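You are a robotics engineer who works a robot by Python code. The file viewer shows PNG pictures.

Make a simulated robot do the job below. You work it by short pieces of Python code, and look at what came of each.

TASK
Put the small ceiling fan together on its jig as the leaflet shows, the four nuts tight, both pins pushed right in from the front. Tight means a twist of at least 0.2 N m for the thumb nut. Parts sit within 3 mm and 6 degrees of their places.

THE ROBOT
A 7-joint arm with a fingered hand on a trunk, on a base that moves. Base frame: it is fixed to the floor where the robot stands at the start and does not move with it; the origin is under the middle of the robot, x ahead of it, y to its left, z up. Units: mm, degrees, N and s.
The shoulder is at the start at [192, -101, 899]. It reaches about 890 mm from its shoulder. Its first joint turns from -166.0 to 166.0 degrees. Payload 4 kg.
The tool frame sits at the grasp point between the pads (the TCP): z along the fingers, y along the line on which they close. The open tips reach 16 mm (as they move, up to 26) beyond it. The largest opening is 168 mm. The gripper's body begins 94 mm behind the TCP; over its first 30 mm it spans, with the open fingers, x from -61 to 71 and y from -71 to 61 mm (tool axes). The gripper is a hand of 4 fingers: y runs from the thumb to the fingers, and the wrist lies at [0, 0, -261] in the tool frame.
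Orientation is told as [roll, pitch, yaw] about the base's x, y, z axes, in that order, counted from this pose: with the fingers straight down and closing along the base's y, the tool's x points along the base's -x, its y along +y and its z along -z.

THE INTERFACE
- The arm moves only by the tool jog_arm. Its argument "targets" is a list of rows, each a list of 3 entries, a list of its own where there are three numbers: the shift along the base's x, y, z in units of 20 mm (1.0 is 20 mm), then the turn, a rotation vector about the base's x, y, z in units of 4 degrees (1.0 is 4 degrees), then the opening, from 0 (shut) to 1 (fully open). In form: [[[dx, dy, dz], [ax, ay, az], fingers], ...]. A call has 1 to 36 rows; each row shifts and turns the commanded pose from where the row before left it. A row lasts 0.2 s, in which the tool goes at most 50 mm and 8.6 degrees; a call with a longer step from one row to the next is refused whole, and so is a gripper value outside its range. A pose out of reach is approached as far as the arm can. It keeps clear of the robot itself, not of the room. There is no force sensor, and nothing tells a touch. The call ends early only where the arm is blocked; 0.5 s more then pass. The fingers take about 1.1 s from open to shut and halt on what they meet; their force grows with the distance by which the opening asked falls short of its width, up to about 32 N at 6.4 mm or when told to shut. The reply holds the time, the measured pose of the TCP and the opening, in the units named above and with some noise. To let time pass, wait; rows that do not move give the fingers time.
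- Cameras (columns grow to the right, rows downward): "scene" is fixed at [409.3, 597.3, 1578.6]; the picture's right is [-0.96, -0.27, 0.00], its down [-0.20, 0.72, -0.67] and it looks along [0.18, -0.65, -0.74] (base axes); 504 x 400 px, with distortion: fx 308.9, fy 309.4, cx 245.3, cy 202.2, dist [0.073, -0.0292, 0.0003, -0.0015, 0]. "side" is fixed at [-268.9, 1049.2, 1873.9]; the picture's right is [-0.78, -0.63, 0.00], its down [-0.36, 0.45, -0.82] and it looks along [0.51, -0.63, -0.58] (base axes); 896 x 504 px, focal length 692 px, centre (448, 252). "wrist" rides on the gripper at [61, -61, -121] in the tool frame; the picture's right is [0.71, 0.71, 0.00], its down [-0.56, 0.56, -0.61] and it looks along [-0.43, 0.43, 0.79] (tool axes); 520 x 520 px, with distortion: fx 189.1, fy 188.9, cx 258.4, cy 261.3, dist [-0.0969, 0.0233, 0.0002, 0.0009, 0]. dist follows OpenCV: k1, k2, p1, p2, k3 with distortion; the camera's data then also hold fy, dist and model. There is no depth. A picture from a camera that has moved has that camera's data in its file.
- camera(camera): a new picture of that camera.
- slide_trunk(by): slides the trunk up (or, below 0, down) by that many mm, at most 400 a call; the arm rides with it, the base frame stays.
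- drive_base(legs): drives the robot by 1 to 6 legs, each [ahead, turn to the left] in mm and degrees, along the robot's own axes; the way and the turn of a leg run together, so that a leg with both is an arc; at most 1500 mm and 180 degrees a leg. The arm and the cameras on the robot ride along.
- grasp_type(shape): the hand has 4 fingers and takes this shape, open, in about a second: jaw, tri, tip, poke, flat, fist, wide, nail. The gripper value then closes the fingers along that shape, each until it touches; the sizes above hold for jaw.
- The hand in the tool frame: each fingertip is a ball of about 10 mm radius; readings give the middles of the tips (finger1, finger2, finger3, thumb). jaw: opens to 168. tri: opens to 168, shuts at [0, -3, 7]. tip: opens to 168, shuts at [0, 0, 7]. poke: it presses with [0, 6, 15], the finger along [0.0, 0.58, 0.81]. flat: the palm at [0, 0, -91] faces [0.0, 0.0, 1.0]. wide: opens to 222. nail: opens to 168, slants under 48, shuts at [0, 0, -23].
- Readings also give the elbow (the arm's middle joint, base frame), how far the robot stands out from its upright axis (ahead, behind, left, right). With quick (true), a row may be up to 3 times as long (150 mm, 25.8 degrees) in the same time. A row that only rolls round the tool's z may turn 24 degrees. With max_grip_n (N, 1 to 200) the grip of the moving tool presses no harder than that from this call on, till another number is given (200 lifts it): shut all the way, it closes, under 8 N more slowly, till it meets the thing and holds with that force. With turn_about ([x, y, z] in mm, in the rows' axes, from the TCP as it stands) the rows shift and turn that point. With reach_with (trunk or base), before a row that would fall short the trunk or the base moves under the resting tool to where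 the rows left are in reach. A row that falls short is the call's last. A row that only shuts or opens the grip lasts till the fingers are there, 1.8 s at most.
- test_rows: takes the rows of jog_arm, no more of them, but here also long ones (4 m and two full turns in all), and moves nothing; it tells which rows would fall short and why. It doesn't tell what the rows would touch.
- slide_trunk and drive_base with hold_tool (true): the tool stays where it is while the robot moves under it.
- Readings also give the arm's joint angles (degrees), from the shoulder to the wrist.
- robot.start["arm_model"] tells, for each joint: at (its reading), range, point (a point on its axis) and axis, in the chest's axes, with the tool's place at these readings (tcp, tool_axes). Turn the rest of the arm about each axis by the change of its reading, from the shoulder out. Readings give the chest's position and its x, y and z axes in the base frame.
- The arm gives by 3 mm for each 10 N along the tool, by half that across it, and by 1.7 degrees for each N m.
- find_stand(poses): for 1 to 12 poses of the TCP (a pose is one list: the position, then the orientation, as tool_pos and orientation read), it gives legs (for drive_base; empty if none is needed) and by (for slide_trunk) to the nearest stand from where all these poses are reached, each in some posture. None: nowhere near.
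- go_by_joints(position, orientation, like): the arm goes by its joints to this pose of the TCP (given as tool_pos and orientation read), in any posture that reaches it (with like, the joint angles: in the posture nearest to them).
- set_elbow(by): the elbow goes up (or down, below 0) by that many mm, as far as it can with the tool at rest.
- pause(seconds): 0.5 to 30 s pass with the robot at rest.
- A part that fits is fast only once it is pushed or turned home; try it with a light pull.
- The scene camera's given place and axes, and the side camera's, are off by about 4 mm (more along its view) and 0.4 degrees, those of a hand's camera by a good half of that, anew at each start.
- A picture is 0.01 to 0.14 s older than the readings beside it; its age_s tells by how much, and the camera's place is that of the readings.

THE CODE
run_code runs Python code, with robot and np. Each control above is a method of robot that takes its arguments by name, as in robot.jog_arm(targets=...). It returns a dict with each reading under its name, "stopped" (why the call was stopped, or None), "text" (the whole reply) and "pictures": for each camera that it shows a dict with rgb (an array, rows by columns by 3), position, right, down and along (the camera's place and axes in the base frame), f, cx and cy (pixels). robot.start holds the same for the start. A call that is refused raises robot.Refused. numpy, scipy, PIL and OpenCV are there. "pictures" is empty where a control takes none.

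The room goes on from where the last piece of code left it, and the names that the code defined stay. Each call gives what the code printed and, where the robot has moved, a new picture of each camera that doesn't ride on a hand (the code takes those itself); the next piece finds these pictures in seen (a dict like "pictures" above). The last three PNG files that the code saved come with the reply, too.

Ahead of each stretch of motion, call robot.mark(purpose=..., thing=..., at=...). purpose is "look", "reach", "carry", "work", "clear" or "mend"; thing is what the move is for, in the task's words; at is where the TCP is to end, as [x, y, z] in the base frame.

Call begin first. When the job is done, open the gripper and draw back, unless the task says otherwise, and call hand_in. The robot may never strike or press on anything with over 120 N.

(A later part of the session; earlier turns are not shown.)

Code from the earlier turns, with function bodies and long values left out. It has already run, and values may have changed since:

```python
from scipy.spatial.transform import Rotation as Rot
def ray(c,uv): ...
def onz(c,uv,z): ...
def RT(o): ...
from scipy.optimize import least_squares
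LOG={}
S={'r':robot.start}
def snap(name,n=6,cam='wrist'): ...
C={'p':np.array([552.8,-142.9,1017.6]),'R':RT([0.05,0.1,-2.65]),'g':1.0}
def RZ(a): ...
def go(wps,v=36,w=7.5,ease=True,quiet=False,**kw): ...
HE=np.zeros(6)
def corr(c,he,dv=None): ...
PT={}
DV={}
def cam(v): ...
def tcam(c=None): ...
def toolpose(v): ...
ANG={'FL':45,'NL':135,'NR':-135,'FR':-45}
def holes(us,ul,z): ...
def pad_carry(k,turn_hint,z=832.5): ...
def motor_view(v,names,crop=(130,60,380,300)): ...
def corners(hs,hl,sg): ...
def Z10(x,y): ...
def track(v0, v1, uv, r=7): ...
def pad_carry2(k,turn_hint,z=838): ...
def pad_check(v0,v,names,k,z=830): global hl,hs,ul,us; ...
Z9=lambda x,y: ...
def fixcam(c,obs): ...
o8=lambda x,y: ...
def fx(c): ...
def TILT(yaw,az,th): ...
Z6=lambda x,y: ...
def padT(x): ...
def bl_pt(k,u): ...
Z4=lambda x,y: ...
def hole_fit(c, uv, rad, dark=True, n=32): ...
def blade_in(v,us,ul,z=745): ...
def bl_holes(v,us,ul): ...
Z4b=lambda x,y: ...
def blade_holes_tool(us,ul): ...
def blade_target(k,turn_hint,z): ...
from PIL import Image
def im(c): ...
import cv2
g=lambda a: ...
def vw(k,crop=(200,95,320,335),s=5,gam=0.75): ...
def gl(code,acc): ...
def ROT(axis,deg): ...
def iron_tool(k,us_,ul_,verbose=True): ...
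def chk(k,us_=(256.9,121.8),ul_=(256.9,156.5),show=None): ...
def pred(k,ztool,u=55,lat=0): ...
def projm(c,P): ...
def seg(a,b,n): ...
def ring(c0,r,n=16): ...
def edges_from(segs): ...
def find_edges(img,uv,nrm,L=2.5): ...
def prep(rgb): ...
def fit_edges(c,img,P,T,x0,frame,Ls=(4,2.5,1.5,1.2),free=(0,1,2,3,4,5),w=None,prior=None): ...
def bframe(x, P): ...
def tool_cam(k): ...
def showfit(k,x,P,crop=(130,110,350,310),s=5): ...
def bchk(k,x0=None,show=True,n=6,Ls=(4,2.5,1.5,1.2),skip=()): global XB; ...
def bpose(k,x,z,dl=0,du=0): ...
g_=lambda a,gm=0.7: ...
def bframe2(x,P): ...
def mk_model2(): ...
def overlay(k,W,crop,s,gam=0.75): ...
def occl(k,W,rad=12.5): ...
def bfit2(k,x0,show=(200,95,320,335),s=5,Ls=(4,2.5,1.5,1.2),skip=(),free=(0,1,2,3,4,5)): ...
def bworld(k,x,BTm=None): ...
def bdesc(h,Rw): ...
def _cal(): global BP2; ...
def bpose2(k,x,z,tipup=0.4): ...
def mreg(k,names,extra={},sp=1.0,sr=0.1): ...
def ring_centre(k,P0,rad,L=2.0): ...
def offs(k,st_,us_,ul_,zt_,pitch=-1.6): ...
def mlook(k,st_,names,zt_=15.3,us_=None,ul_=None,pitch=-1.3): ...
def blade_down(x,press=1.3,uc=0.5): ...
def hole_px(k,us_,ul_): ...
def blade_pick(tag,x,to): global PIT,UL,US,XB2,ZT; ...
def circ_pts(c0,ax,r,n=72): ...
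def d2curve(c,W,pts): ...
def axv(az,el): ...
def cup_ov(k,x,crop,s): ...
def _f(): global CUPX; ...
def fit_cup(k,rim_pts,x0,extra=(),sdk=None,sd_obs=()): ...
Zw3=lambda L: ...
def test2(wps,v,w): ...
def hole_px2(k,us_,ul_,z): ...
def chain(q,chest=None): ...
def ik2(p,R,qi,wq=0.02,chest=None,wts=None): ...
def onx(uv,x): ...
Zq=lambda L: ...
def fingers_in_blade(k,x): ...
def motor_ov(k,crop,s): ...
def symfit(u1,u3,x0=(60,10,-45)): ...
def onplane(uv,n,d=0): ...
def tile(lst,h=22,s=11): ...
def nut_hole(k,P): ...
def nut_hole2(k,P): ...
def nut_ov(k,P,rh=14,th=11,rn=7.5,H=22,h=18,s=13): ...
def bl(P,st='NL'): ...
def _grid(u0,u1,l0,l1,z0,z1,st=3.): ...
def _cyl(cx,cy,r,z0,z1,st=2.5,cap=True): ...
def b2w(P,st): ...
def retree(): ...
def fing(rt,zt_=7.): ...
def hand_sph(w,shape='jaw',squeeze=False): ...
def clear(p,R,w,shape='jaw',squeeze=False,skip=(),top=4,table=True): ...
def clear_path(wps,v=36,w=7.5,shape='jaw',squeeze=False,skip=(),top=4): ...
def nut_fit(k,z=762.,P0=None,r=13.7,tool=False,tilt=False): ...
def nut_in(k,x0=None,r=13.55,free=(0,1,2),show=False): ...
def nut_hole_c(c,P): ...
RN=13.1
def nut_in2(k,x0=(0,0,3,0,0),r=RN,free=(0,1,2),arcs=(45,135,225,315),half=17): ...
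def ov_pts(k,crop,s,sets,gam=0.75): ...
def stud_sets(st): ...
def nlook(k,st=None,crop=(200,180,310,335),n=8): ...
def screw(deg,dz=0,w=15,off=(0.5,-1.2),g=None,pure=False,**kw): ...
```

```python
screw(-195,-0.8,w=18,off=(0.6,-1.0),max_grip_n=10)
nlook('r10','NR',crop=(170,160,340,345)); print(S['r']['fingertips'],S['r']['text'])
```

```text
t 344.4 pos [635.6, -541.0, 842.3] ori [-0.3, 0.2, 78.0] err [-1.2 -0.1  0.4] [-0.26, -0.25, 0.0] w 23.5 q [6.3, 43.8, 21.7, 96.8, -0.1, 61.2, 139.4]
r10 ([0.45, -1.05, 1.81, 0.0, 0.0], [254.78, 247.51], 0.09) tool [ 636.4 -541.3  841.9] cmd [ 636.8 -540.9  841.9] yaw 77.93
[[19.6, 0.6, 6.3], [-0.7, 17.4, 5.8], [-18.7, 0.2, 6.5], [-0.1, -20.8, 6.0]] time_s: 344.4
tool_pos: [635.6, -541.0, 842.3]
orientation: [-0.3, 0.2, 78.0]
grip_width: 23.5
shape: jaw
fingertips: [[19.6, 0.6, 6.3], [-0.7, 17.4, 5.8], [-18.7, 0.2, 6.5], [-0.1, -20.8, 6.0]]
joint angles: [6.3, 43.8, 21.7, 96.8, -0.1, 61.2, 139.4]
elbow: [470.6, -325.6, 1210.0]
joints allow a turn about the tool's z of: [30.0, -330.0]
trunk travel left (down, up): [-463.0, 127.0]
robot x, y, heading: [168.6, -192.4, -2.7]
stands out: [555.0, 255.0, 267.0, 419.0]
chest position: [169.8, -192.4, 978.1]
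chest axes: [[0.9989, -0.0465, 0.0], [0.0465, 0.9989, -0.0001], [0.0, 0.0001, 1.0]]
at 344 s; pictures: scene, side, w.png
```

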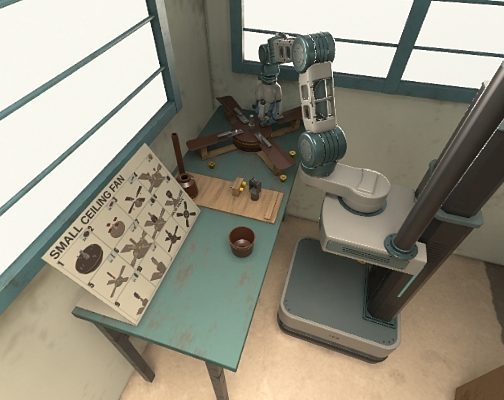

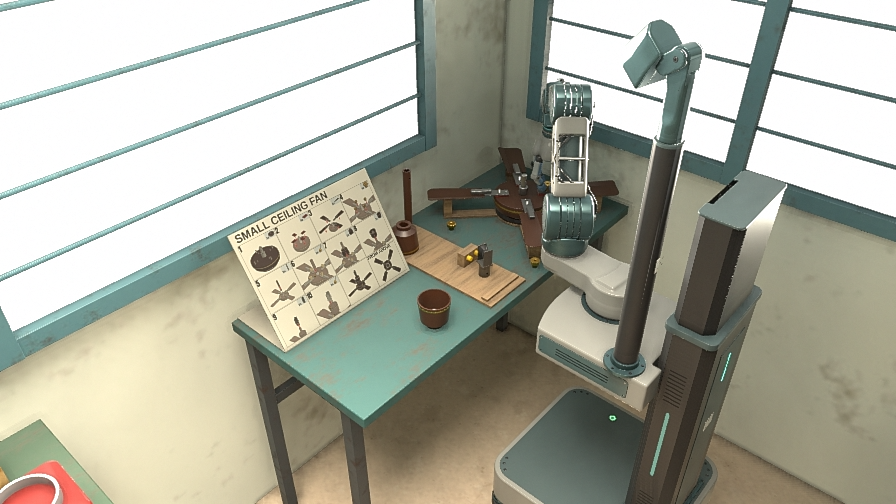

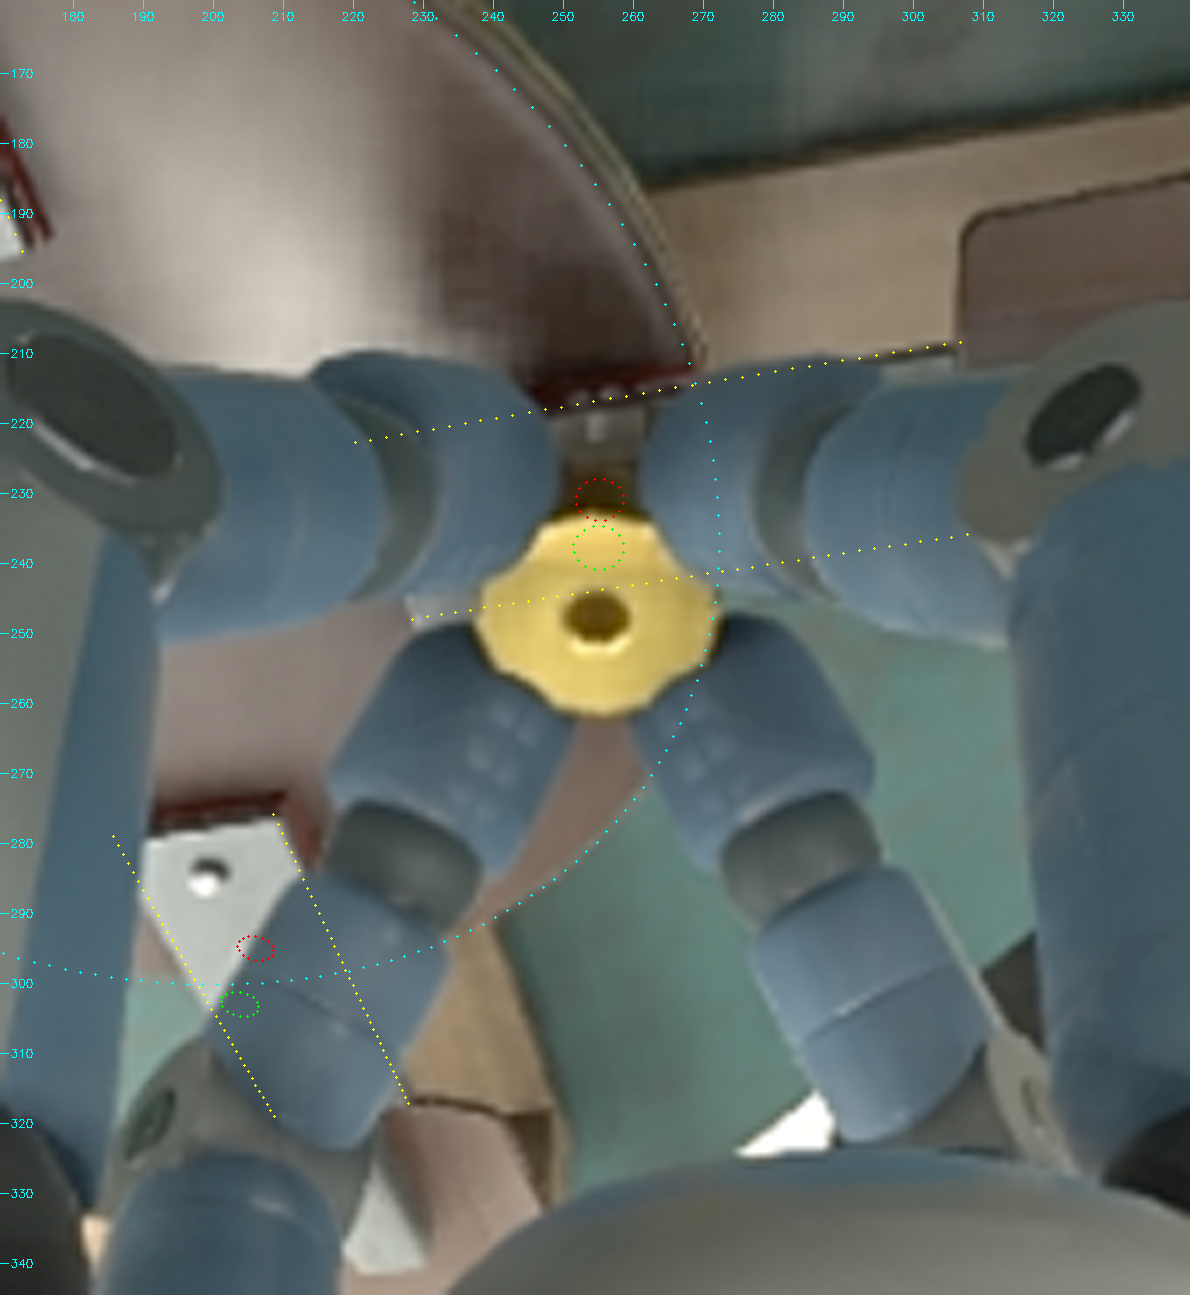

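```python
def nut_phase(k,x=None,arcs=(45,135,225,315),half=20):
    c=tool_cam(k); img=prep(c['rgb']); x=np.array(nut_in2(k)[0]) if x is None else x
    t=np.radians(np.concatenate([np.linspace(a-half,a+half,21) for a in arcs])); P=np.c_[RN*np.cos(t),RN*np.sin(t),0*t]+x[:3]
    uv=projm(c,P); uo=projm(c,P+np.c_[np.cos(t),np.sin(t),0*t]); nr=uo-uv; sc=np.linalg.norm(nr,axis=1); nr/=sc[:,None]
    d,sg=find_edges(img,uv,nr,1.5); d=d/sc
    A=np.c_[np.cos(12*t),np.sin(12*t),np.kron(np.eye(len(arcs)),np.ones((21,1))),np.kron(np.eye(len(arcs)),np.linspace(-1,1,21)[:,None])]
    b=np.linalg.lstsq(A,d,rcond=None)[0]
    return round(float(np.degrees(np.arctan2(b[1],b[0]))/12),1),round(float(np.hypot(b[0],b[1])),2)
print([(k,nut_phase(k)) for k in ('r2','r3','r4','r5','r6','r7','r8','r9','r10')])
def rewind(deg,zend,cen,up=4.,w=23.5,g=32):
    """open, roll back with a small hop, come down centred on cen (command frame)"""
    n=int(np.ceil(deg/w))+1; wt=np.ones(n); wt[0]=wt[-1]=.5; wt/=wt.sum()
    p0_,R=C['p'].copy(),C['R'].copy(); p=p0_.copy(); rows=[[[0,0,0],[0,0,0],g/168.]]; zt_=zend+up
    for i,a in enumerate(wt):
        u=min((i+1)/3,1); z=p0_[2]+(zt_-p0_[2])*u if i<n-3 else zt_-up*(i-(n-4))/3
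        q=np.r_[p0_[:2]+(np.array(cen)-p0_[:2])*u,z]; rows.append([((q-p)/20).tolist(),[0,0,deg*a/4],g/168.]); p=q
    r=robot.jog_arm(targets=rows); S['r']=r; C['p'],C['R'],C['g']=p,RZ(deg)@R if False else Rot.from_rotvec([0,0,np.radians(deg)]).as_matrix()@R,g/168.
    if r['stopped']: print('STOPPED',r['text'])
    print('t',r['time_s'],'pos',r['tool_pos'],'ori',r['orientation'],'err',np.array(r['tool_pos'])-C['p'],'w',r['grip_width'],'q',r['joint angles'])
cen=(C['p']+C['R']@[0.6,-1.0,0])[:2]; print(cen)
try: rewind(307,844.7,cen,up=3.5)
except robot.Refused as e: print('refused',e)
nlook('r11','NR',crop=(200,180,310,335))
```

```text
[('r2', (-14.5, 0.1)), ('r3', (13.6, 0.12)), ('r4', (12.6, 0.16)), ('r5', (12.3, 0.17)), ('r6', (12.1, 0.17)), ('r7', (11.9, 0.12)), ('r8', (13.2, 0.15)), ('r9', (12.4, 0.12)), ('r10', (11.3, 0.15))]
[ 637.7 -541.7]
refused row 2 steps farther than a row can; nothing moved
r11 ([0.44, -1.04, 1.83, 0.0, 0.0], [254.78, 247.51], 0.09) tool [ 636.4 -541.3  841.9] cmd [ 636.8 -540.9  841.9] yaw 77.93
at 344 s; pictures: scene, side, w.png
```

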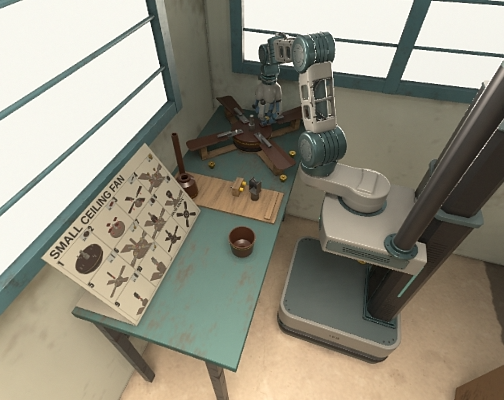

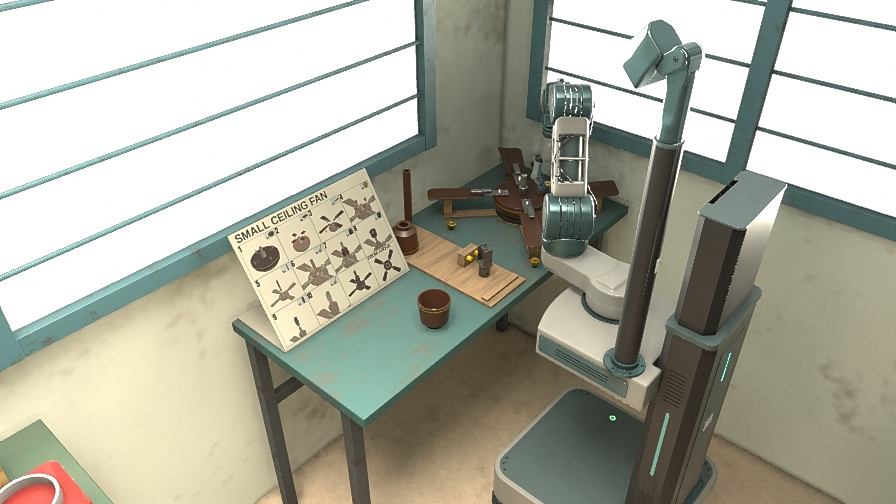

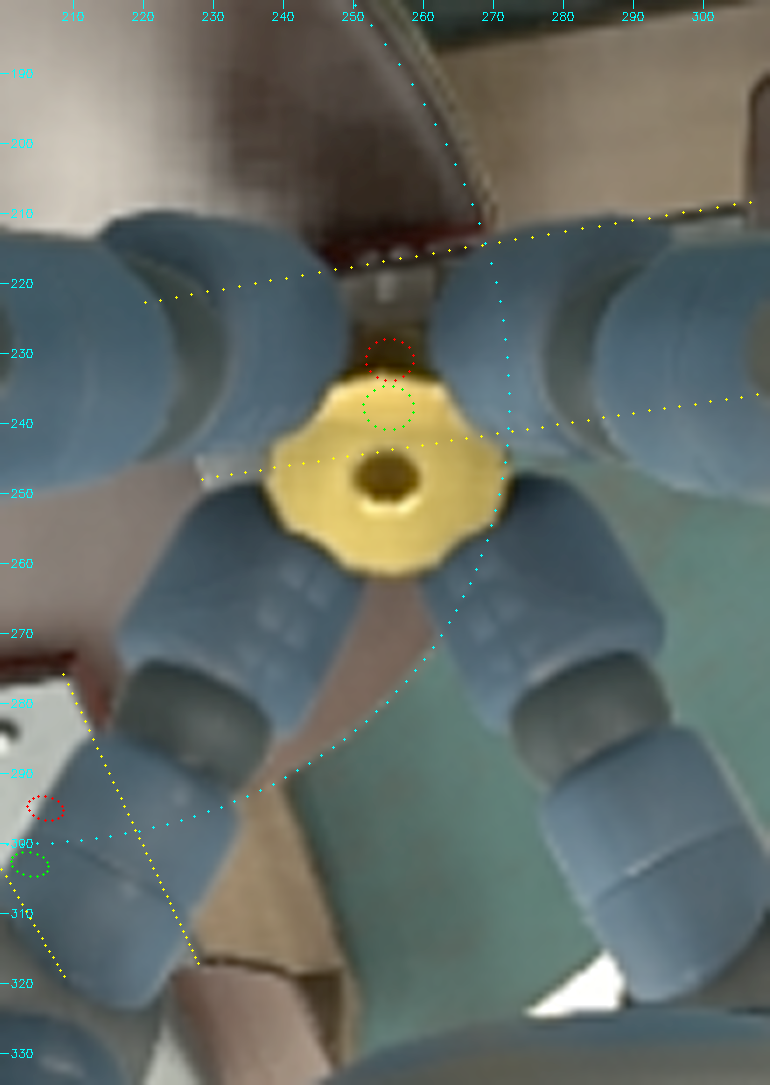

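```python
def rewind(deg,zend,cen,up=4.,w=23.8,g=32,shut=None):
    p0_,R=C['p'].copy(),C['R'].copy(); G=g/168.; rows=[[[0,0,0],[0,0,0],G]]
    q=np.r_[cen,zend+up]; rows.append([((q-p0_)/20).tolist(),[0,0,5/4],G])
    n=int(np.ceil((deg-10)/w)); rows+=[[[0,0,0],[0,0,(deg-10)/n/4],G]]*n
    rows.append([[0,0,-up/20],[0,0,5/4],G])
    r=robot.jog_arm(targets=rows); S['r']=r; C['p'],C['R'],C['g']=np.r_[cen,zend],Rot.from_rotvec([0,0,np.radians(deg)]).as_matrix()@R,G
    if r['stopped']: print('STOPPED',r['text'])
    print('t',r['time_s'],'pos',r['tool_pos'],'ori',r['orientation'],'err',np.array(r['tool_pos'])-C['p'],'w',r['grip_width'],'q',r['joint angles'])
rewind(307,844.7,cen,up=3.5)
nlook('r11','NR',crop=(200,180,310,335)); print(nut_phase('r11'))
```

```text
t 348.7 pos [637.0, -541.8, 844.4] ori [0.0, 0.0, 24.9] err [-0.7 -0.1 -0.3] w 32.8 q [43.7, -8.9, 15.7, 105.0, 0.0, 59.3, -152.5]
r11 ([0.08, -0.09, 2.73, 0.0, 0.0], [255.38, 248.25], 0.07) tool [ 636.8 -542.4  843.9] cmd [ 637.7 -541.7  844.7] yaw 25.03
(-11.9, 0.16)
at 349 s; pictures: scene, side, w.png
```

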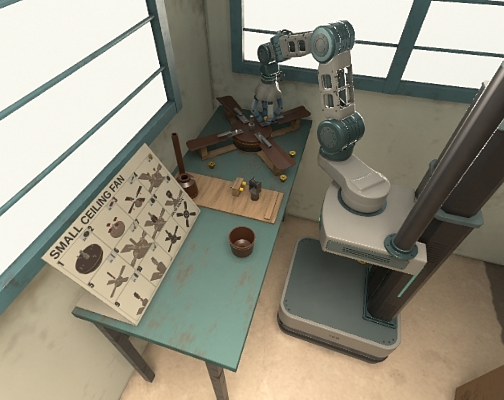

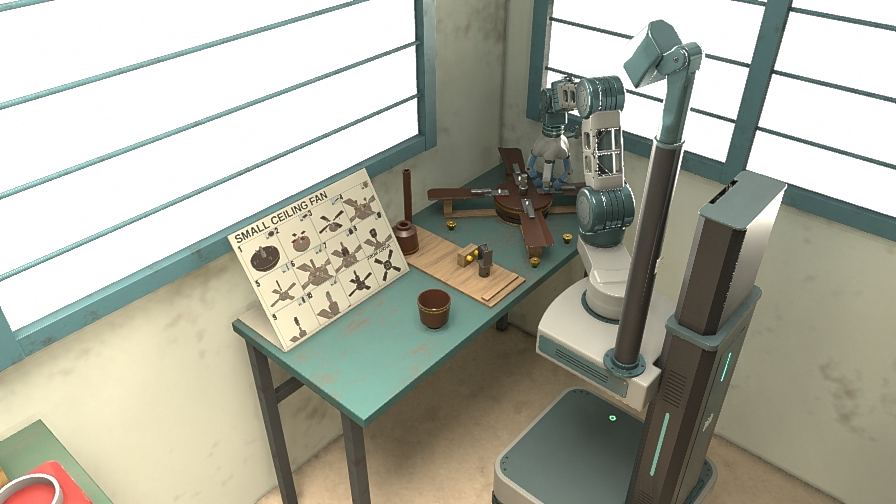

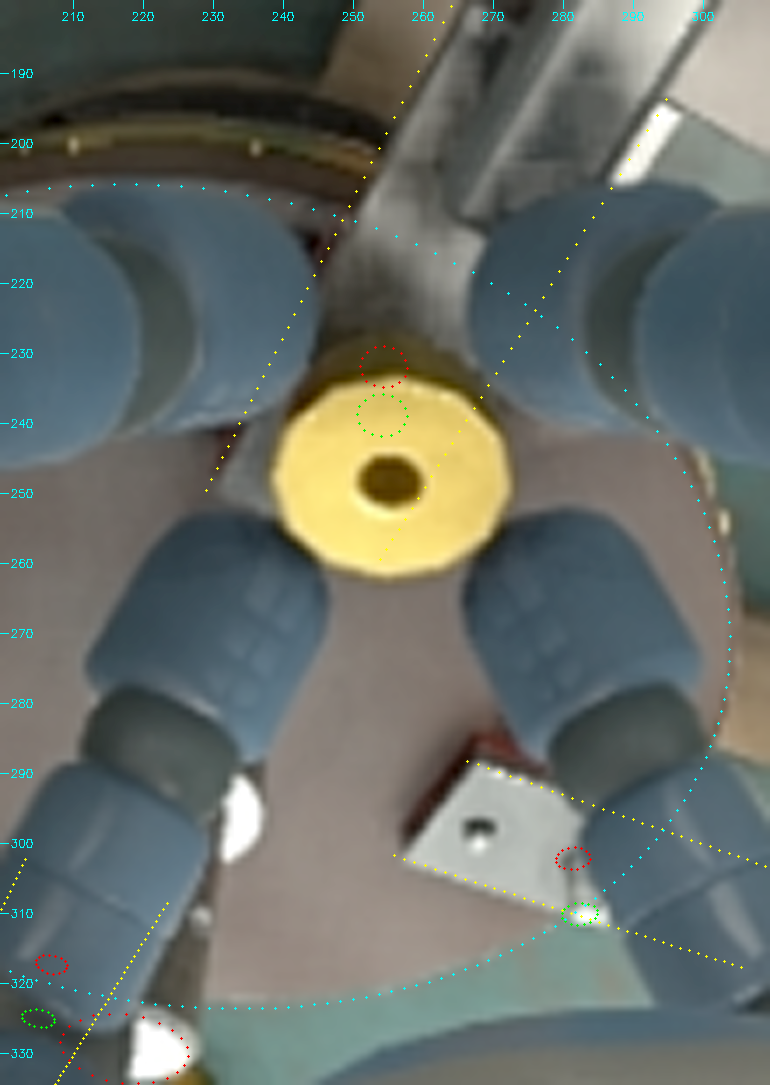

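```python
r=robot.jog_arm(targets=[[[0,0,0],[0,0,0],0.0]]*2,max_grip_n=10); C['g']=0.; S['r']=r; print(r['time_s'],r['grip_width'],r['tool_pos'])
screw(-170,-1.2,w=20,off=(0.3,-0.6),max_grip_n=10)
nlook('r12','NR'); print(nut_phase('r12'))
```

```text
350.1 22.9 [637.0, -541.9, 843.9]
t 352.5 pos [638.3, -541.6, 843.0] ori [-0.1, 0.2, -145.2] err [ 0.6  1.4 -0.5] [0.2, -0.11, -0.2] w 22.9 q [21.5, 23.2, 17.4, 102.9, -0.4, 59.8, 8.2]
r12 ([-0.25, 0.32, 3.15, 0.0, 0.0], [255.52, 248.35], 0.1) tool [ 636.6 -542.2  843.6] cmd [ 637.7 -543.   843.5] yaw -145.24
(-11.0, 0.13)
at 353 s; pictures: scene, side, w.png
```

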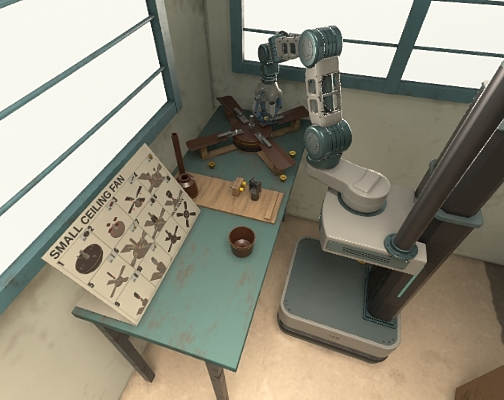

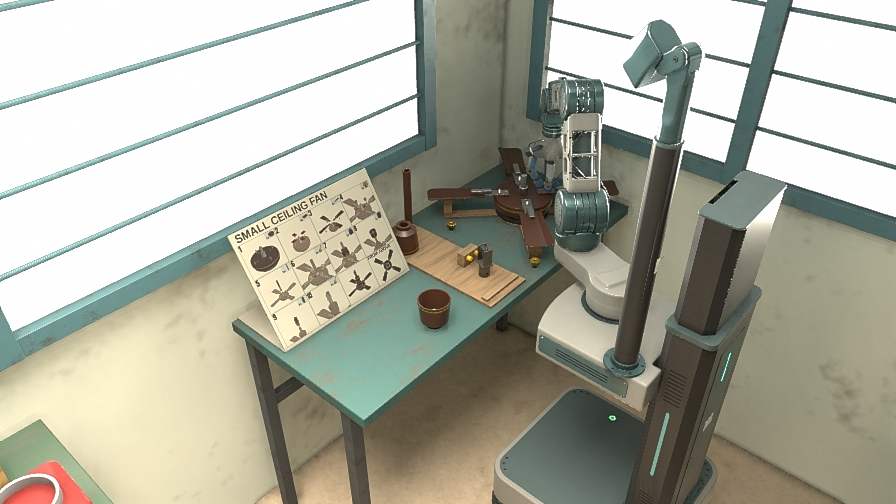

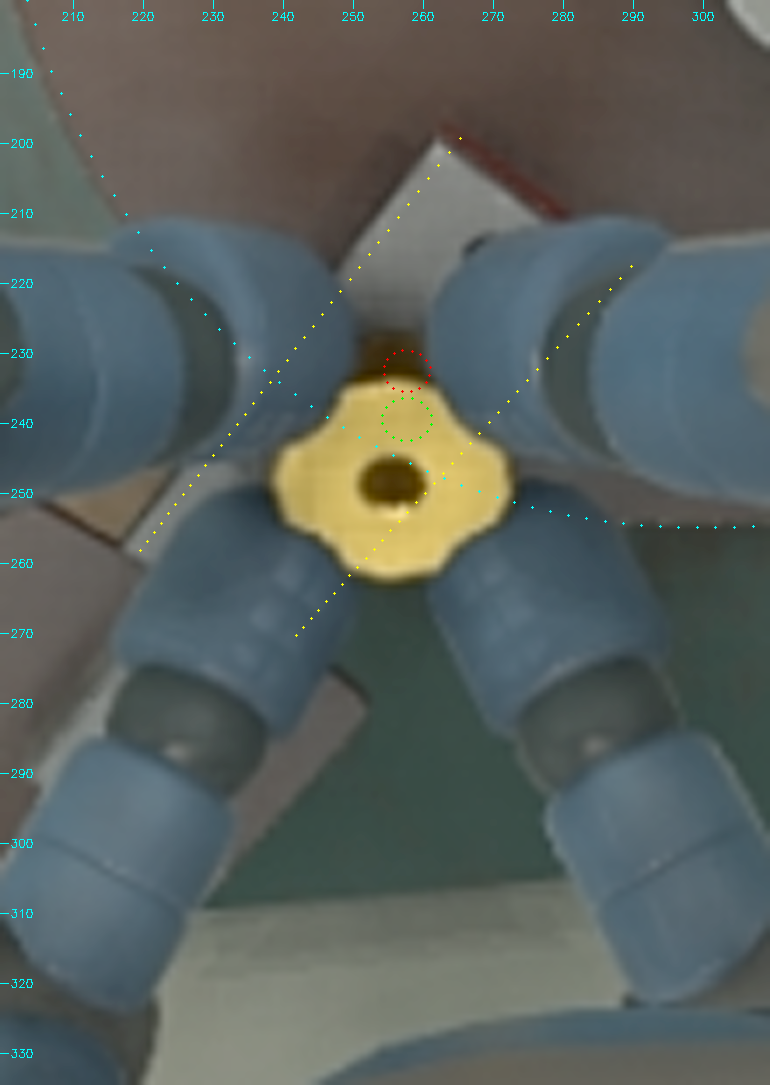

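```python
screw(-160,-1.1,w=20,off=(0.0,0.0),max_grip_n=10)
nlook('r13','NR'); print(nut_phase('r13'))
```

```text
t 354.7 pos [636.9, -541.9, 842.9] ori [0.3, -0.1, 54.8] err [-0.8  1.1  0.5] [0.25, 0.19, -0.2] w 22.8 q [4.9, 45.4, 23.2, 94.6, -0.1, 62.5, 162.2]
r13 ([-0.44, 0.07, 2.48, 0.0, 0.0], [255.12, 248.96], 0.16) tool [ 637.1 -543.   843.9] cmd [ 637.7 -543.   842.4] yaw 54.84
(-12.4, 0.18)
at 355 s; pictures: scene, side, w.png
```

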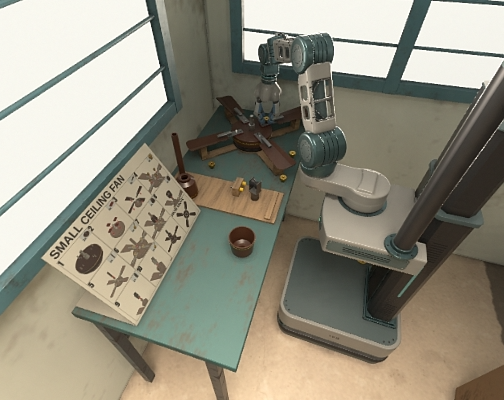

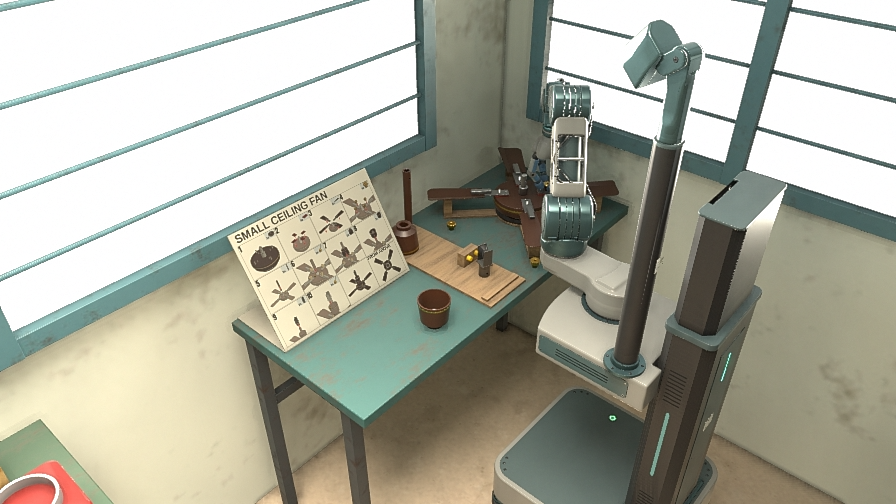

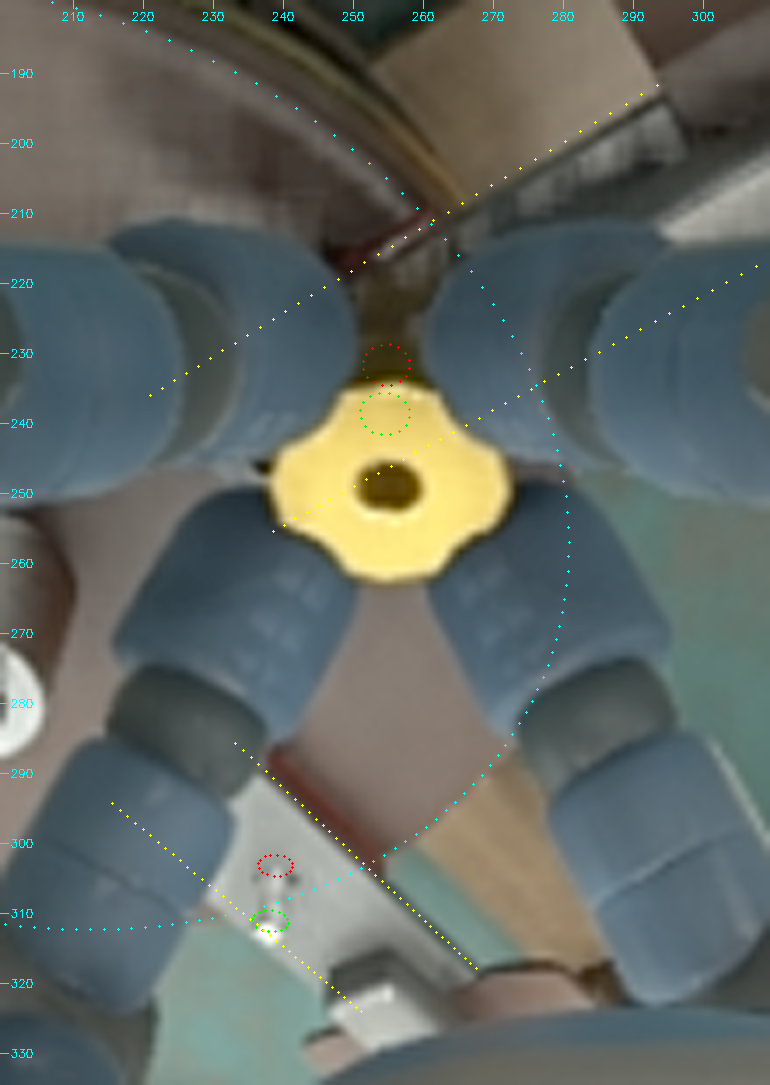

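```python
from scipy import ndimage as ni
def hand_mask(k):
    """pixels hidden by hand or nut, from the sphere model"""
    w=LOG[k]['read']['grip_width']; S_,N=hand_sph(w); T=tcam(); m=np.zeros((520,520),'uint8')
    S_=np.vstack([S_,[[0,0,4,15],[0,0,14,13]]]); N=N+['nut','nut']
    for s,n in zip(S_,N):
        if n in('cam','wrist','palm'): continue
        d=s[:3]-T['position']; D=np.linalg.norm(d); a=np.cross(d,[0,0,1.]); a/=np.linalg.norm(a); b=np.cross(d/D,a); t=np.linspace(0,6.28,20)[:,None]
        P=s[:3]+(s[3]+2.5)*(np.cos(t)*a+np.sin(t)*b)
        if ((P-T['position'])@T['along']).min()<8: continue
        cv2.fillConvexPoly(m,np.round(projm(T,P)).astype(np.int32),1)
    m[322:]=1; return m>0
def model_edges(hw=14.,u0=43.,rim=88.,zr=808.):
    E=[]
    for st in ANG:
        u=np.arange(u0+2,96,2.5)
        for sg in (1,-1): 
            P=b2w(np.c_[u,0*u+sg*hw,0*u+814.5],st); E.append((P,np.tile((P[1]-P[0])/2.5,(len(P),1)),'iron'+st+str(sg)))
        l=np.arange(-11,11.1,2.); P=b2w(np.c_[0*l+u0,l,0*l+814.5],st); E.append((P,np.tile((P[1]-P[0])/2,(len(P),1)),'end'+st))
    return E
Image.fromarray(np.hstack([vw('r8',(100,0,420,340),2),vw('r11',(100,0,420,340),2)])).save('w.png')
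a=np.hstack([vw('r13',(100,0,420,340),2),vw('r12',(100,0,420,340),2)]); m=np.hstack([cv2.resize(hand_mask(k)[0:340,100:420].astype('uint8'),None,fx=2,fy=2) for k in ('r13','r12')]); a[m>0]//=2
Image.fromarray(a).save('w2.png')
```

```text
at 355 s; pictures: w.png, w2.png
```

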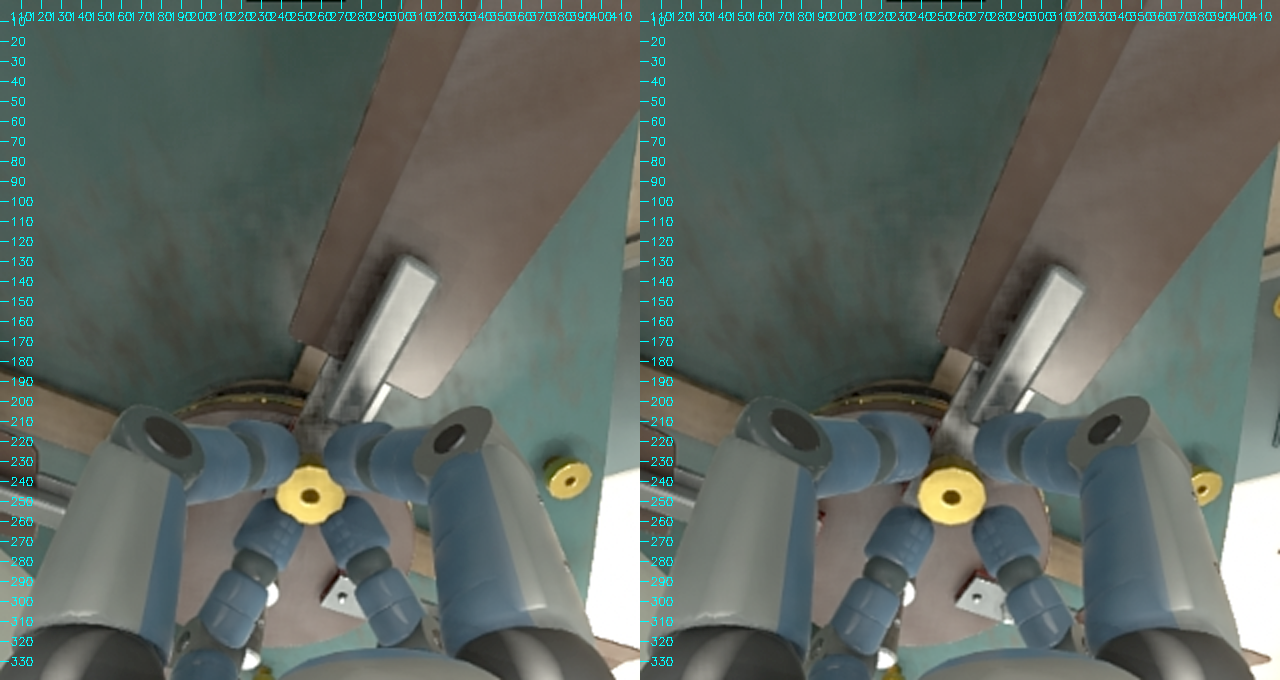

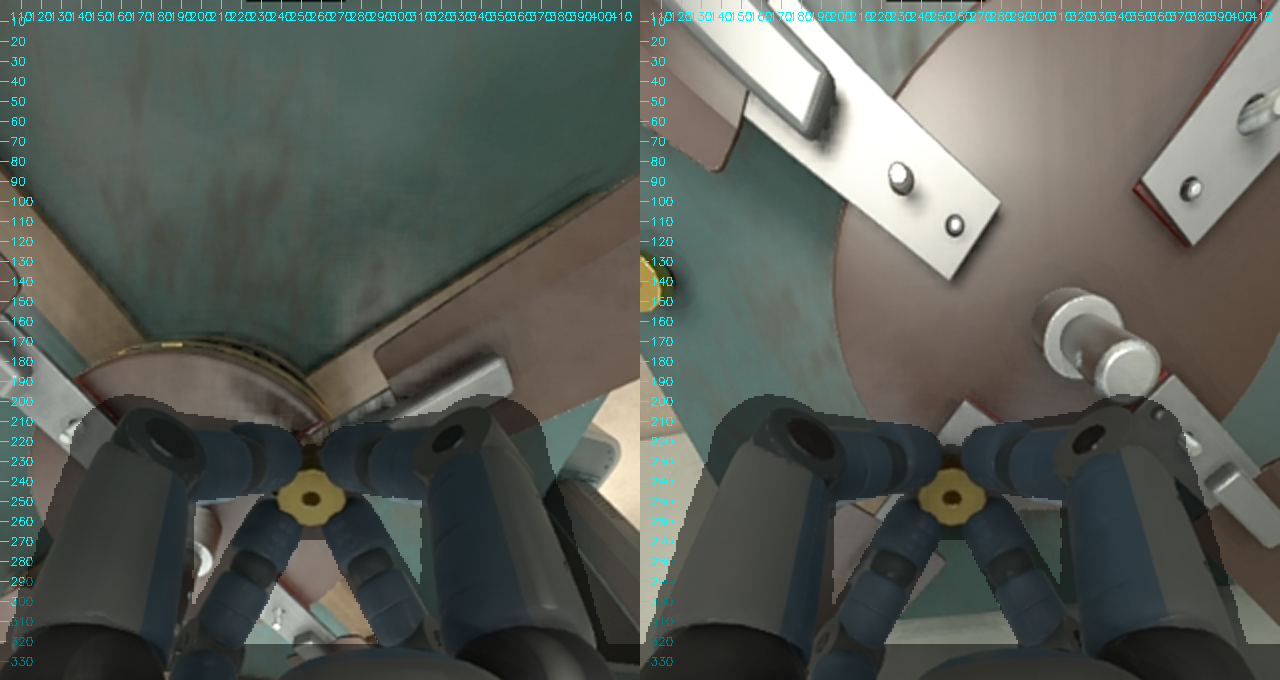

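```python
def nut_z(k,st):
    c=cam(k); uh=np.array(nut_in2(k)[1]); v=ray(c,uh)[0]; d=PT['s'+st][:2]-c['position'][:2]; t=(d@v[:2])/(v[:2]@v[:2]); P=c['position']+v*t
    return round(P[2],2),round(float(np.linalg.norm(P[:2]-PT['s'+st][:2])),2),np.round(toolpose(k)[0],2).tolist()
mreg('r12',['sNL','gNL','gFL'],extra={'spin':(243.5+100,183.3)},sp=2,sr=0.15); print('r12',nut_z('r12','NR'))
# r8 vs r11 : match patches through the planes of their features
def match(ka,kb,uv,z,h=5):
    ca,cb=cam(ka),cam(kb); yy,xx=np.mgrid[-h:h+1,-h:h+1]; U=np.c_[xx.ravel()+uv[0],yy.ravel()+uv[1]]; P=onz(ca,U,z)
    ga=ca['rgb'].astype(float).mean(2); gb=cb['rgb'].astype(float).mean(2); A=ni.map_coordinates(ga,U.T[::-1],order=3); V=projm(cb,P); gbf=ni.spline_filter(gb,3)
    def f(d):
        B=ni.map_coordinates(gbf,(V+d).T[::-1],order=3,prefilter=False); return (B-B.mean())/B.std()-(A-A.mean())/A.std()
    best=min((least_squares(f,np.array(s,float)) for s in [(0,0),(1.5,0),(-1.5,0),(0,1.5),(0,-1.5)]),key=lambda o:o.cost)
    return onz(ca,uv,z),projm(cb,onz(ca,uv,z))[0]+best.x,best.cost
DV['r8']=np.zeros(6); DV['r11']=np.zeros(6)
M=[match('r8','r11',uv,z) for uv,z in [((271,298),816),((262,301),814.5),((306,130),824),((316,138),824),((246,164),819),((311,197),815),((228,331),872),((294,192),815)]]
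X=np.array([m[0] for m in M]); U=np.array([m[1] for m in M]); print([round(m[2],1) for m in M])
o=least_squares(lambda d:np.r_[d[:3]/2,d[3:]/0.15,((projm(corr(LOG['r11'],HE,d),X)-U)/0.15).ravel()],np.zeros(6),loss='soft_l1'); DV['r11']=o.x; print(np.round(o.x,2).tolist(),np.round(projm(cam('r11'),X)-U,2).tolist())
for k in ('r8','r11'): print(k,nut_z(k,'NR'))
```

```text
reg r12 [1.36, -0.79, 0.32, 0.12, 0.03, -0.02] {'sNL': [-0.6, 0.0], 'gNL': [0.1, 0.3], 'gFL': [0.5, 0.2], 'spin': [-0.1, -2.7]}
r12 (np.float64(840.61), 0.27, [637.89, -542.73, 843.74])
[np.float64(3.0), np.float64(1.5), np.float64(0.9), np.float64(0.6), np.float64(13.8), np.float64(2.7), np.float64(1.4), np.float64(4.5)]
[-0.02, 0.9, 1.1, 0.06, 0.06, -0.01] [[-0.01, 0.05], [-0.04, 0.08], [-0.07, -0.07], [0.11, -0.01], [-0.03, 0.03], [0.25, 0.22], [0.06, -0.23], [-0.39, -0.04]]
r8 (np.float64(843.76), 1.84, [636.8, -539.82, 844.41])
r11 (np.float64(843.1), 1.77, [636.7, -541.42, 845.01])
at 355 s; pictures: none, as the robot has not moved
```

```python
def shut(n=10):
    r=robot.jog_arm(targets=[[[0,0,0],[0,0,0],0.0]],max_grip_n=n); C['g']=0.; S['r']=r; print('shut t',r['time_s'],r['grip_width'],r['tool_pos'])
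def stroke(deg,dz,n_=10,w=23.8,close=True):
    rows=[[[0,0,0],[0,0,0],0.0]] if close else []
    n=int(np.ceil((abs(deg)-10)/w)); rows+=[[[0,0,dz/40],[0,0,-5/4],0.]]+[[[0,0,0],[0,0,(deg+10)/n/4],0.]]*n+[[[0,0,dz/40],[0,0,-5/4],0.]]
    r=robot.jog_arm(targets=rows,max_grip_n=n_); S['r']=r; C['p']=C['p']+[0,0,dz]; C['R']=Rot.from_rotvec([0,0,np.radians(deg)]).as_matrix()@C['R']; C['g']=0.
    if r['stopped']: print('STOPPED',r['text'])
    er=np.degrees(Rot.from_matrix(RT(r['orientation'])@C['R'].T).as_rotvec())
    print('t',r['time_s'],'pos',r['tool_pos'],'ori',r['orientation'],'err',np.array(r['tool_pos'])-C['p'],np.round(er,2).tolist(),'w',r['grip_width'],'q',r['joint angles']); return er[2]
cen=np.array([637.7,-542.3])
rewind(338,844.3,cen,up=3.); nlook('r14'); print(nut_phase('r14'))
stroke(-338,-1.0); nlook('r15'); print(nut_phase('r15'))
rewind(338,843.4,cen,up=3.5); nlook('r16'); print(nut_phase('r16'))
stroke(-338,-1.0); nlook('r17','NR'); print(nut_phase('r17'))
```

```text
t 359.2 pos [637.2, -541.9, 844.4] ori [0.2, 0.0, 33.3] err [-0.5  0.4  0.1] w 30.9 q [43.7, -8.7, 15.8, 104.9, 0.0, 59.3, -160.9]
r14 ([-0.81, 0.42, 4.11, 0.0, 0.0], [255.12, 248.35], 0.1) tool [ 635.8 -543.8  845.9] cmd [ 637.7 -542.3  844.3] yaw 33.34
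(-2.9, 0.15)
t 363.3 pos [637.7, -542.1, 842.9] ori [-0.2, 0.0, 54.9] err [ 0.   0.2 -0.4] [-0.11, -0.16, -0.1] w 21.4 q [4.1, 46.4, 23.1, 94.7, -0.1, 62.0, 161.9]
r15 ([-0.41, 0.6, 4.09, 0.0, 0.0], [255.7, 248.01], 0.07) tool [ 637.8 -542.4  843.6] cmd [ 637.7 -542.3  843.3] yaw 54.99
(-11.4, 0.13)
t 367.7 pos [637.2, -541.9, 844.6] ori [0.3, 0.3, 33.3] err [-0.5  0.4  1.2] w 31.0 q [44.3, -10.0, 16.0, 104.8, 0.3, 59.5, -160.6]
r16 ([-0.59, -0.87, 4.79, 0.0, 0.0], [254.29, 246.85], 0.08) tool [ 635.9 -541.9  844.6] cmd [ 637.7 -542.3  843.4] yaw 33.22
(-2.6, 0.16)
t 371.7 pos [637.3, -541.8, 841.2] ori [0.0, -0.3, 54.9] err [-0.4  0.5 -1.2] [0.25, -0.17, -0.1] w 22.5 q [4.6, 46.0, 23.2, 95.0, -0.6, 61.9, 162.2]
r17 ([-0.3, 0.08, 3.19, 0.0, 0.0], [255.25, 248.24], 0.08) tool [ 636.2 -542.5  841.9] cmd [ 637.7 -542.3  842.4] yaw 54.99
(0.4, 0.17)
at 372 s; pictures: scene, side, w.png
```

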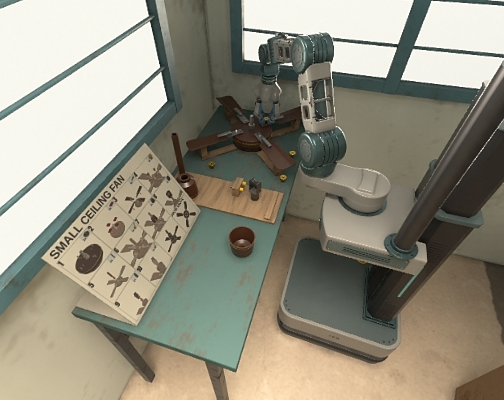

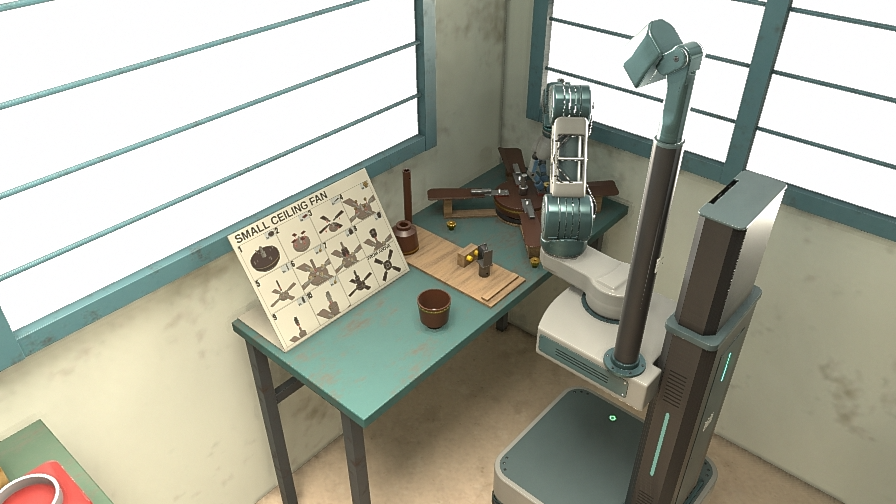

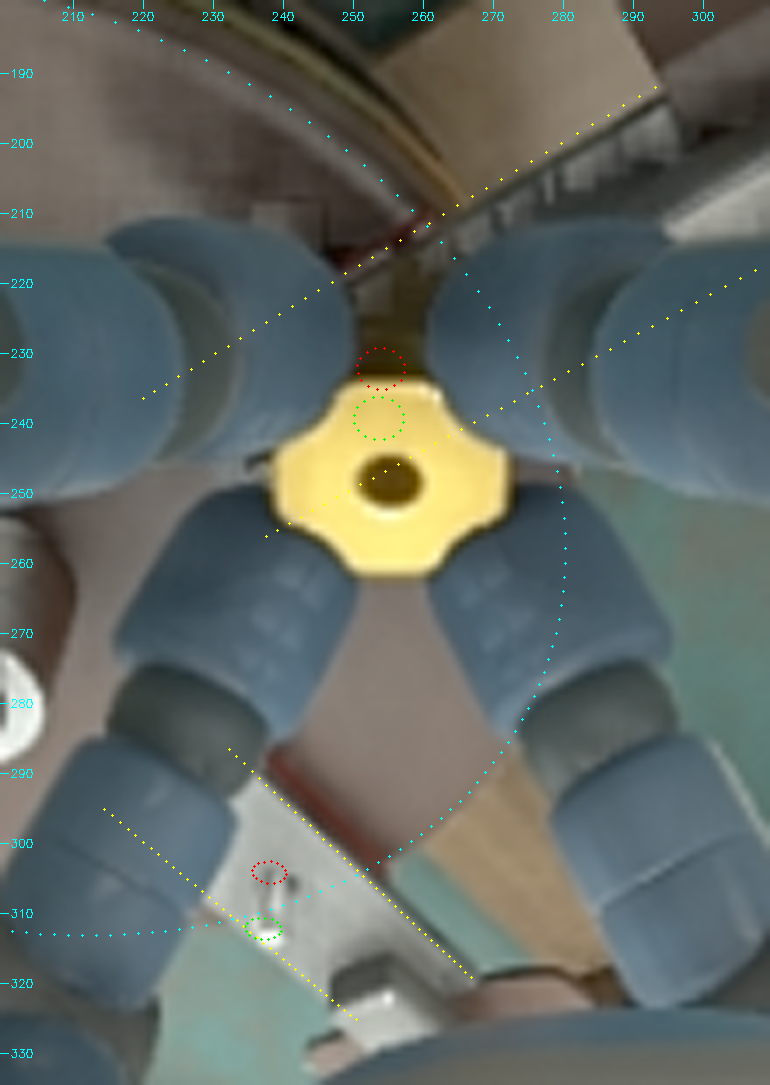

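```python
def reg_rel(ka,kb,feat,h=5):
    DV[kb]=DV[ka].copy()
    M=[match(ka,kb,uv,z,h) for uv,z in feat]; X=np.array([m[0] for m in M]); U=np.array([m[1] for m in M])
    o=least_squares(lambda d:np.r_[(d[:3]-DV[ka][:3])/2,(d[3:]-DV[ka][3:])/0.15,((projm(corr(LOG[kb],HE,d),X)-U)/0.15).ravel()],DV[ka].copy(),loss='soft_l1'); DV[kb]=o.x
    print(kb,np.round(o.x,2).tolist(),'res',np.round(np.linalg.norm(projm(cam(kb),X)-U,axis=1),2).tolist())
mreg('r13',['sNL'],extra={})
F13=[((238,311),824),((256,313),824),((289,174),819),((352,180),824),((357,195),824),((141,190),812),((135,216),819),((240,288),812),((203,281),872)]
for k in ('r15','r17'): reg_rel('r13',k,F13)
for k in ('r13','r15','r17'): print(k,nut_z(k,'NR'))
DV['r8']=np.array([1.4,-2.1,0,0,0,0.])
F8=[((271,298),816),((262,301),814.5),((306,130),824),((316,138),824),((246,164),819),((311,197),815),((294,192),815)]
for k in ('r11','r14','r16'): reg_rel('r8',k,F8)
for k in ('r8','r11','r14','r16'): print(k,nut_z(k,'NR'))
Image.fromarray(np.vstack([np.hstack([vw(k,(230,215,280,270),8) for k in ks]) for ks in (('r13','r15','r17'),('r11','r14','r16'))])).save('w.png')
```

```text
reg r13 [0.07, -0.74, -1.44, -0.04, -0.0, -0.0] {'sNL': [-0.0, 0.1]}
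r15 [-0.56, -1.37, -0.88, -0.0, 0.03, -0.32] res [0.12, 0.1, 0.1, 0.01, 0.22, 0.13, 0.18, 0.81, 0.68]
r17 [1.27, -0.9, -0.39, -0.07, 0.23, -0.24] res [0.17, 0.08, 0.31, 0.01, 0.11, 0.09, 0.15, 0.57, 0.11]
r13 (np.float64(839.1), 0.79, [637.18, -543.8, 842.36])
r15 (np.float64(838.17), 0.73, [637.66, -543.67, 842.73])
r17 (np.float64(837.53), 0.66, [637.36, -543.54, 841.46])
r11 [1.35, -1.13, 1.35, 0.01, 0.04, -0.01] res [0.03, 0.01, 0.1, 0.07, 0.04, 0.3, 0.4]
r14 [2.22, -0.29, -0.04, -0.09, 0.05, -0.02] res [0.02, 0.12, 0.05, 0.09, 0.71, 4.1, 1.1]
r16 [1.83, -0.96, 0.93, -0.14, 0.1, 0.04] res [0.1, 0.21, 0.12, 0.08, 0.64, 2.03, 0.91]
r8 (np.float64(841.76), 0.3, [638.2, -541.92, 844.41])
r11 (np.float64(841.15), 0.32, [638.11, -543.54, 845.22])
r14 (np.float64(840.66), 0.46, [637.96, -544.28, 845.75])
r16 (np.float64(839.63), 0.37, [637.48, -543.09, 845.3])
at 372 s; pictures: w.png
```

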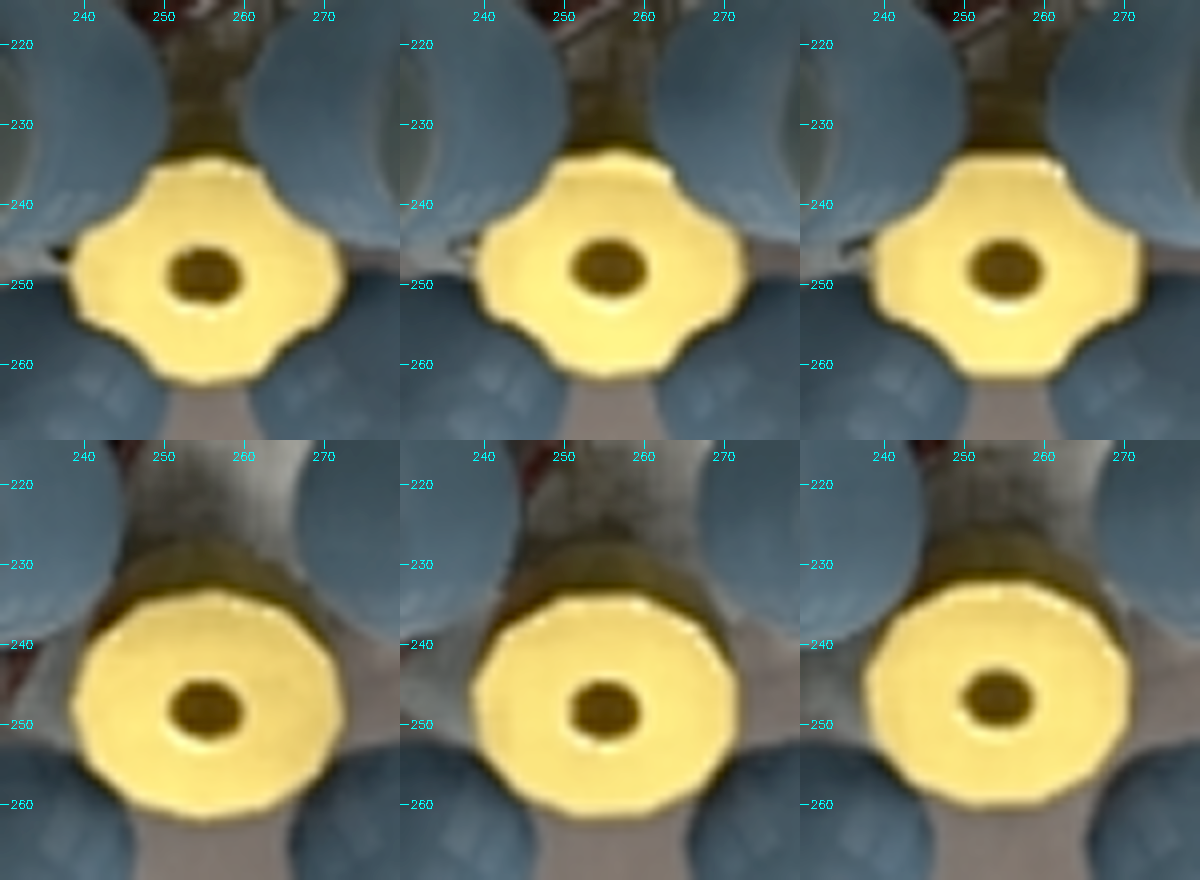

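```python
rewind(338,842.6,cen,up=4); nlook('r18'); print(nut_phase('r18'))
e=stroke(-338,-0.6); nlook('r19','NR'); print(nut_phase('r19'))
reg_rel('r8','r18',F8); reg_rel('r13','r19',F13); print(nut_z('r18','NR'),nut_z('r19','NR'))
```

```text
t 376.2 pos [635.6, -540.8, 844.1] ori [0.0, 0.3, 33.2] err [-2.1  1.5  1.5] w 32.1 q [43.1, -8.1, 15.7, 105.3, 0.5, 59.1, -161.3]
r18 ([-1.57, -0.23, 5.45, 0.0, 0.0], [254.02, 247.48], 0.08) tool [ 635.9 -543.1  844.4] cmd [ 637.7 -542.3  842.6] yaw 33.25
(8.0, 0.1)
t 380.4 pos [637.5, -542.4, 842.8] ori [0.0, -0.4, 55.2] err [-0.2 -0.1  0.8] [0.33, -0.23, 0.2] w 23.4 q [4.0, 47.0, 23.4, 94.6, -0.6, 62.2, 161.6]
r19 ([-1.37, -0.55, 4.82, 0.0, 0.0], [253.84, 247.43], 0.08) tool [ 636.7 -543.3  842.5] cmd [ 637.7 -542.3  842. ] yaw 55.28
(8.9, 0.13)
r18 [1.01, -0.71, 0.25, -0.04, 0.06, -0.03] res [0.1, 0.19, 0.05, 0.1, 0.42, 3.74, 0.86]
r19 [-0.18, -0.11, -0.47, -0.17, 0.28, -0.29] res [0.13, 0.01, 0.5, 0.08, 0.01, 0.16, 0.15, 0.06, 0.13]
(np.float64(838.45), 0.19, [636.87, -543.87, 844.56]) (np.float64(836.79), 0.52, [636.38, -543.69, 841.84])
at 380 s; pictures: scene, side, w.png
```

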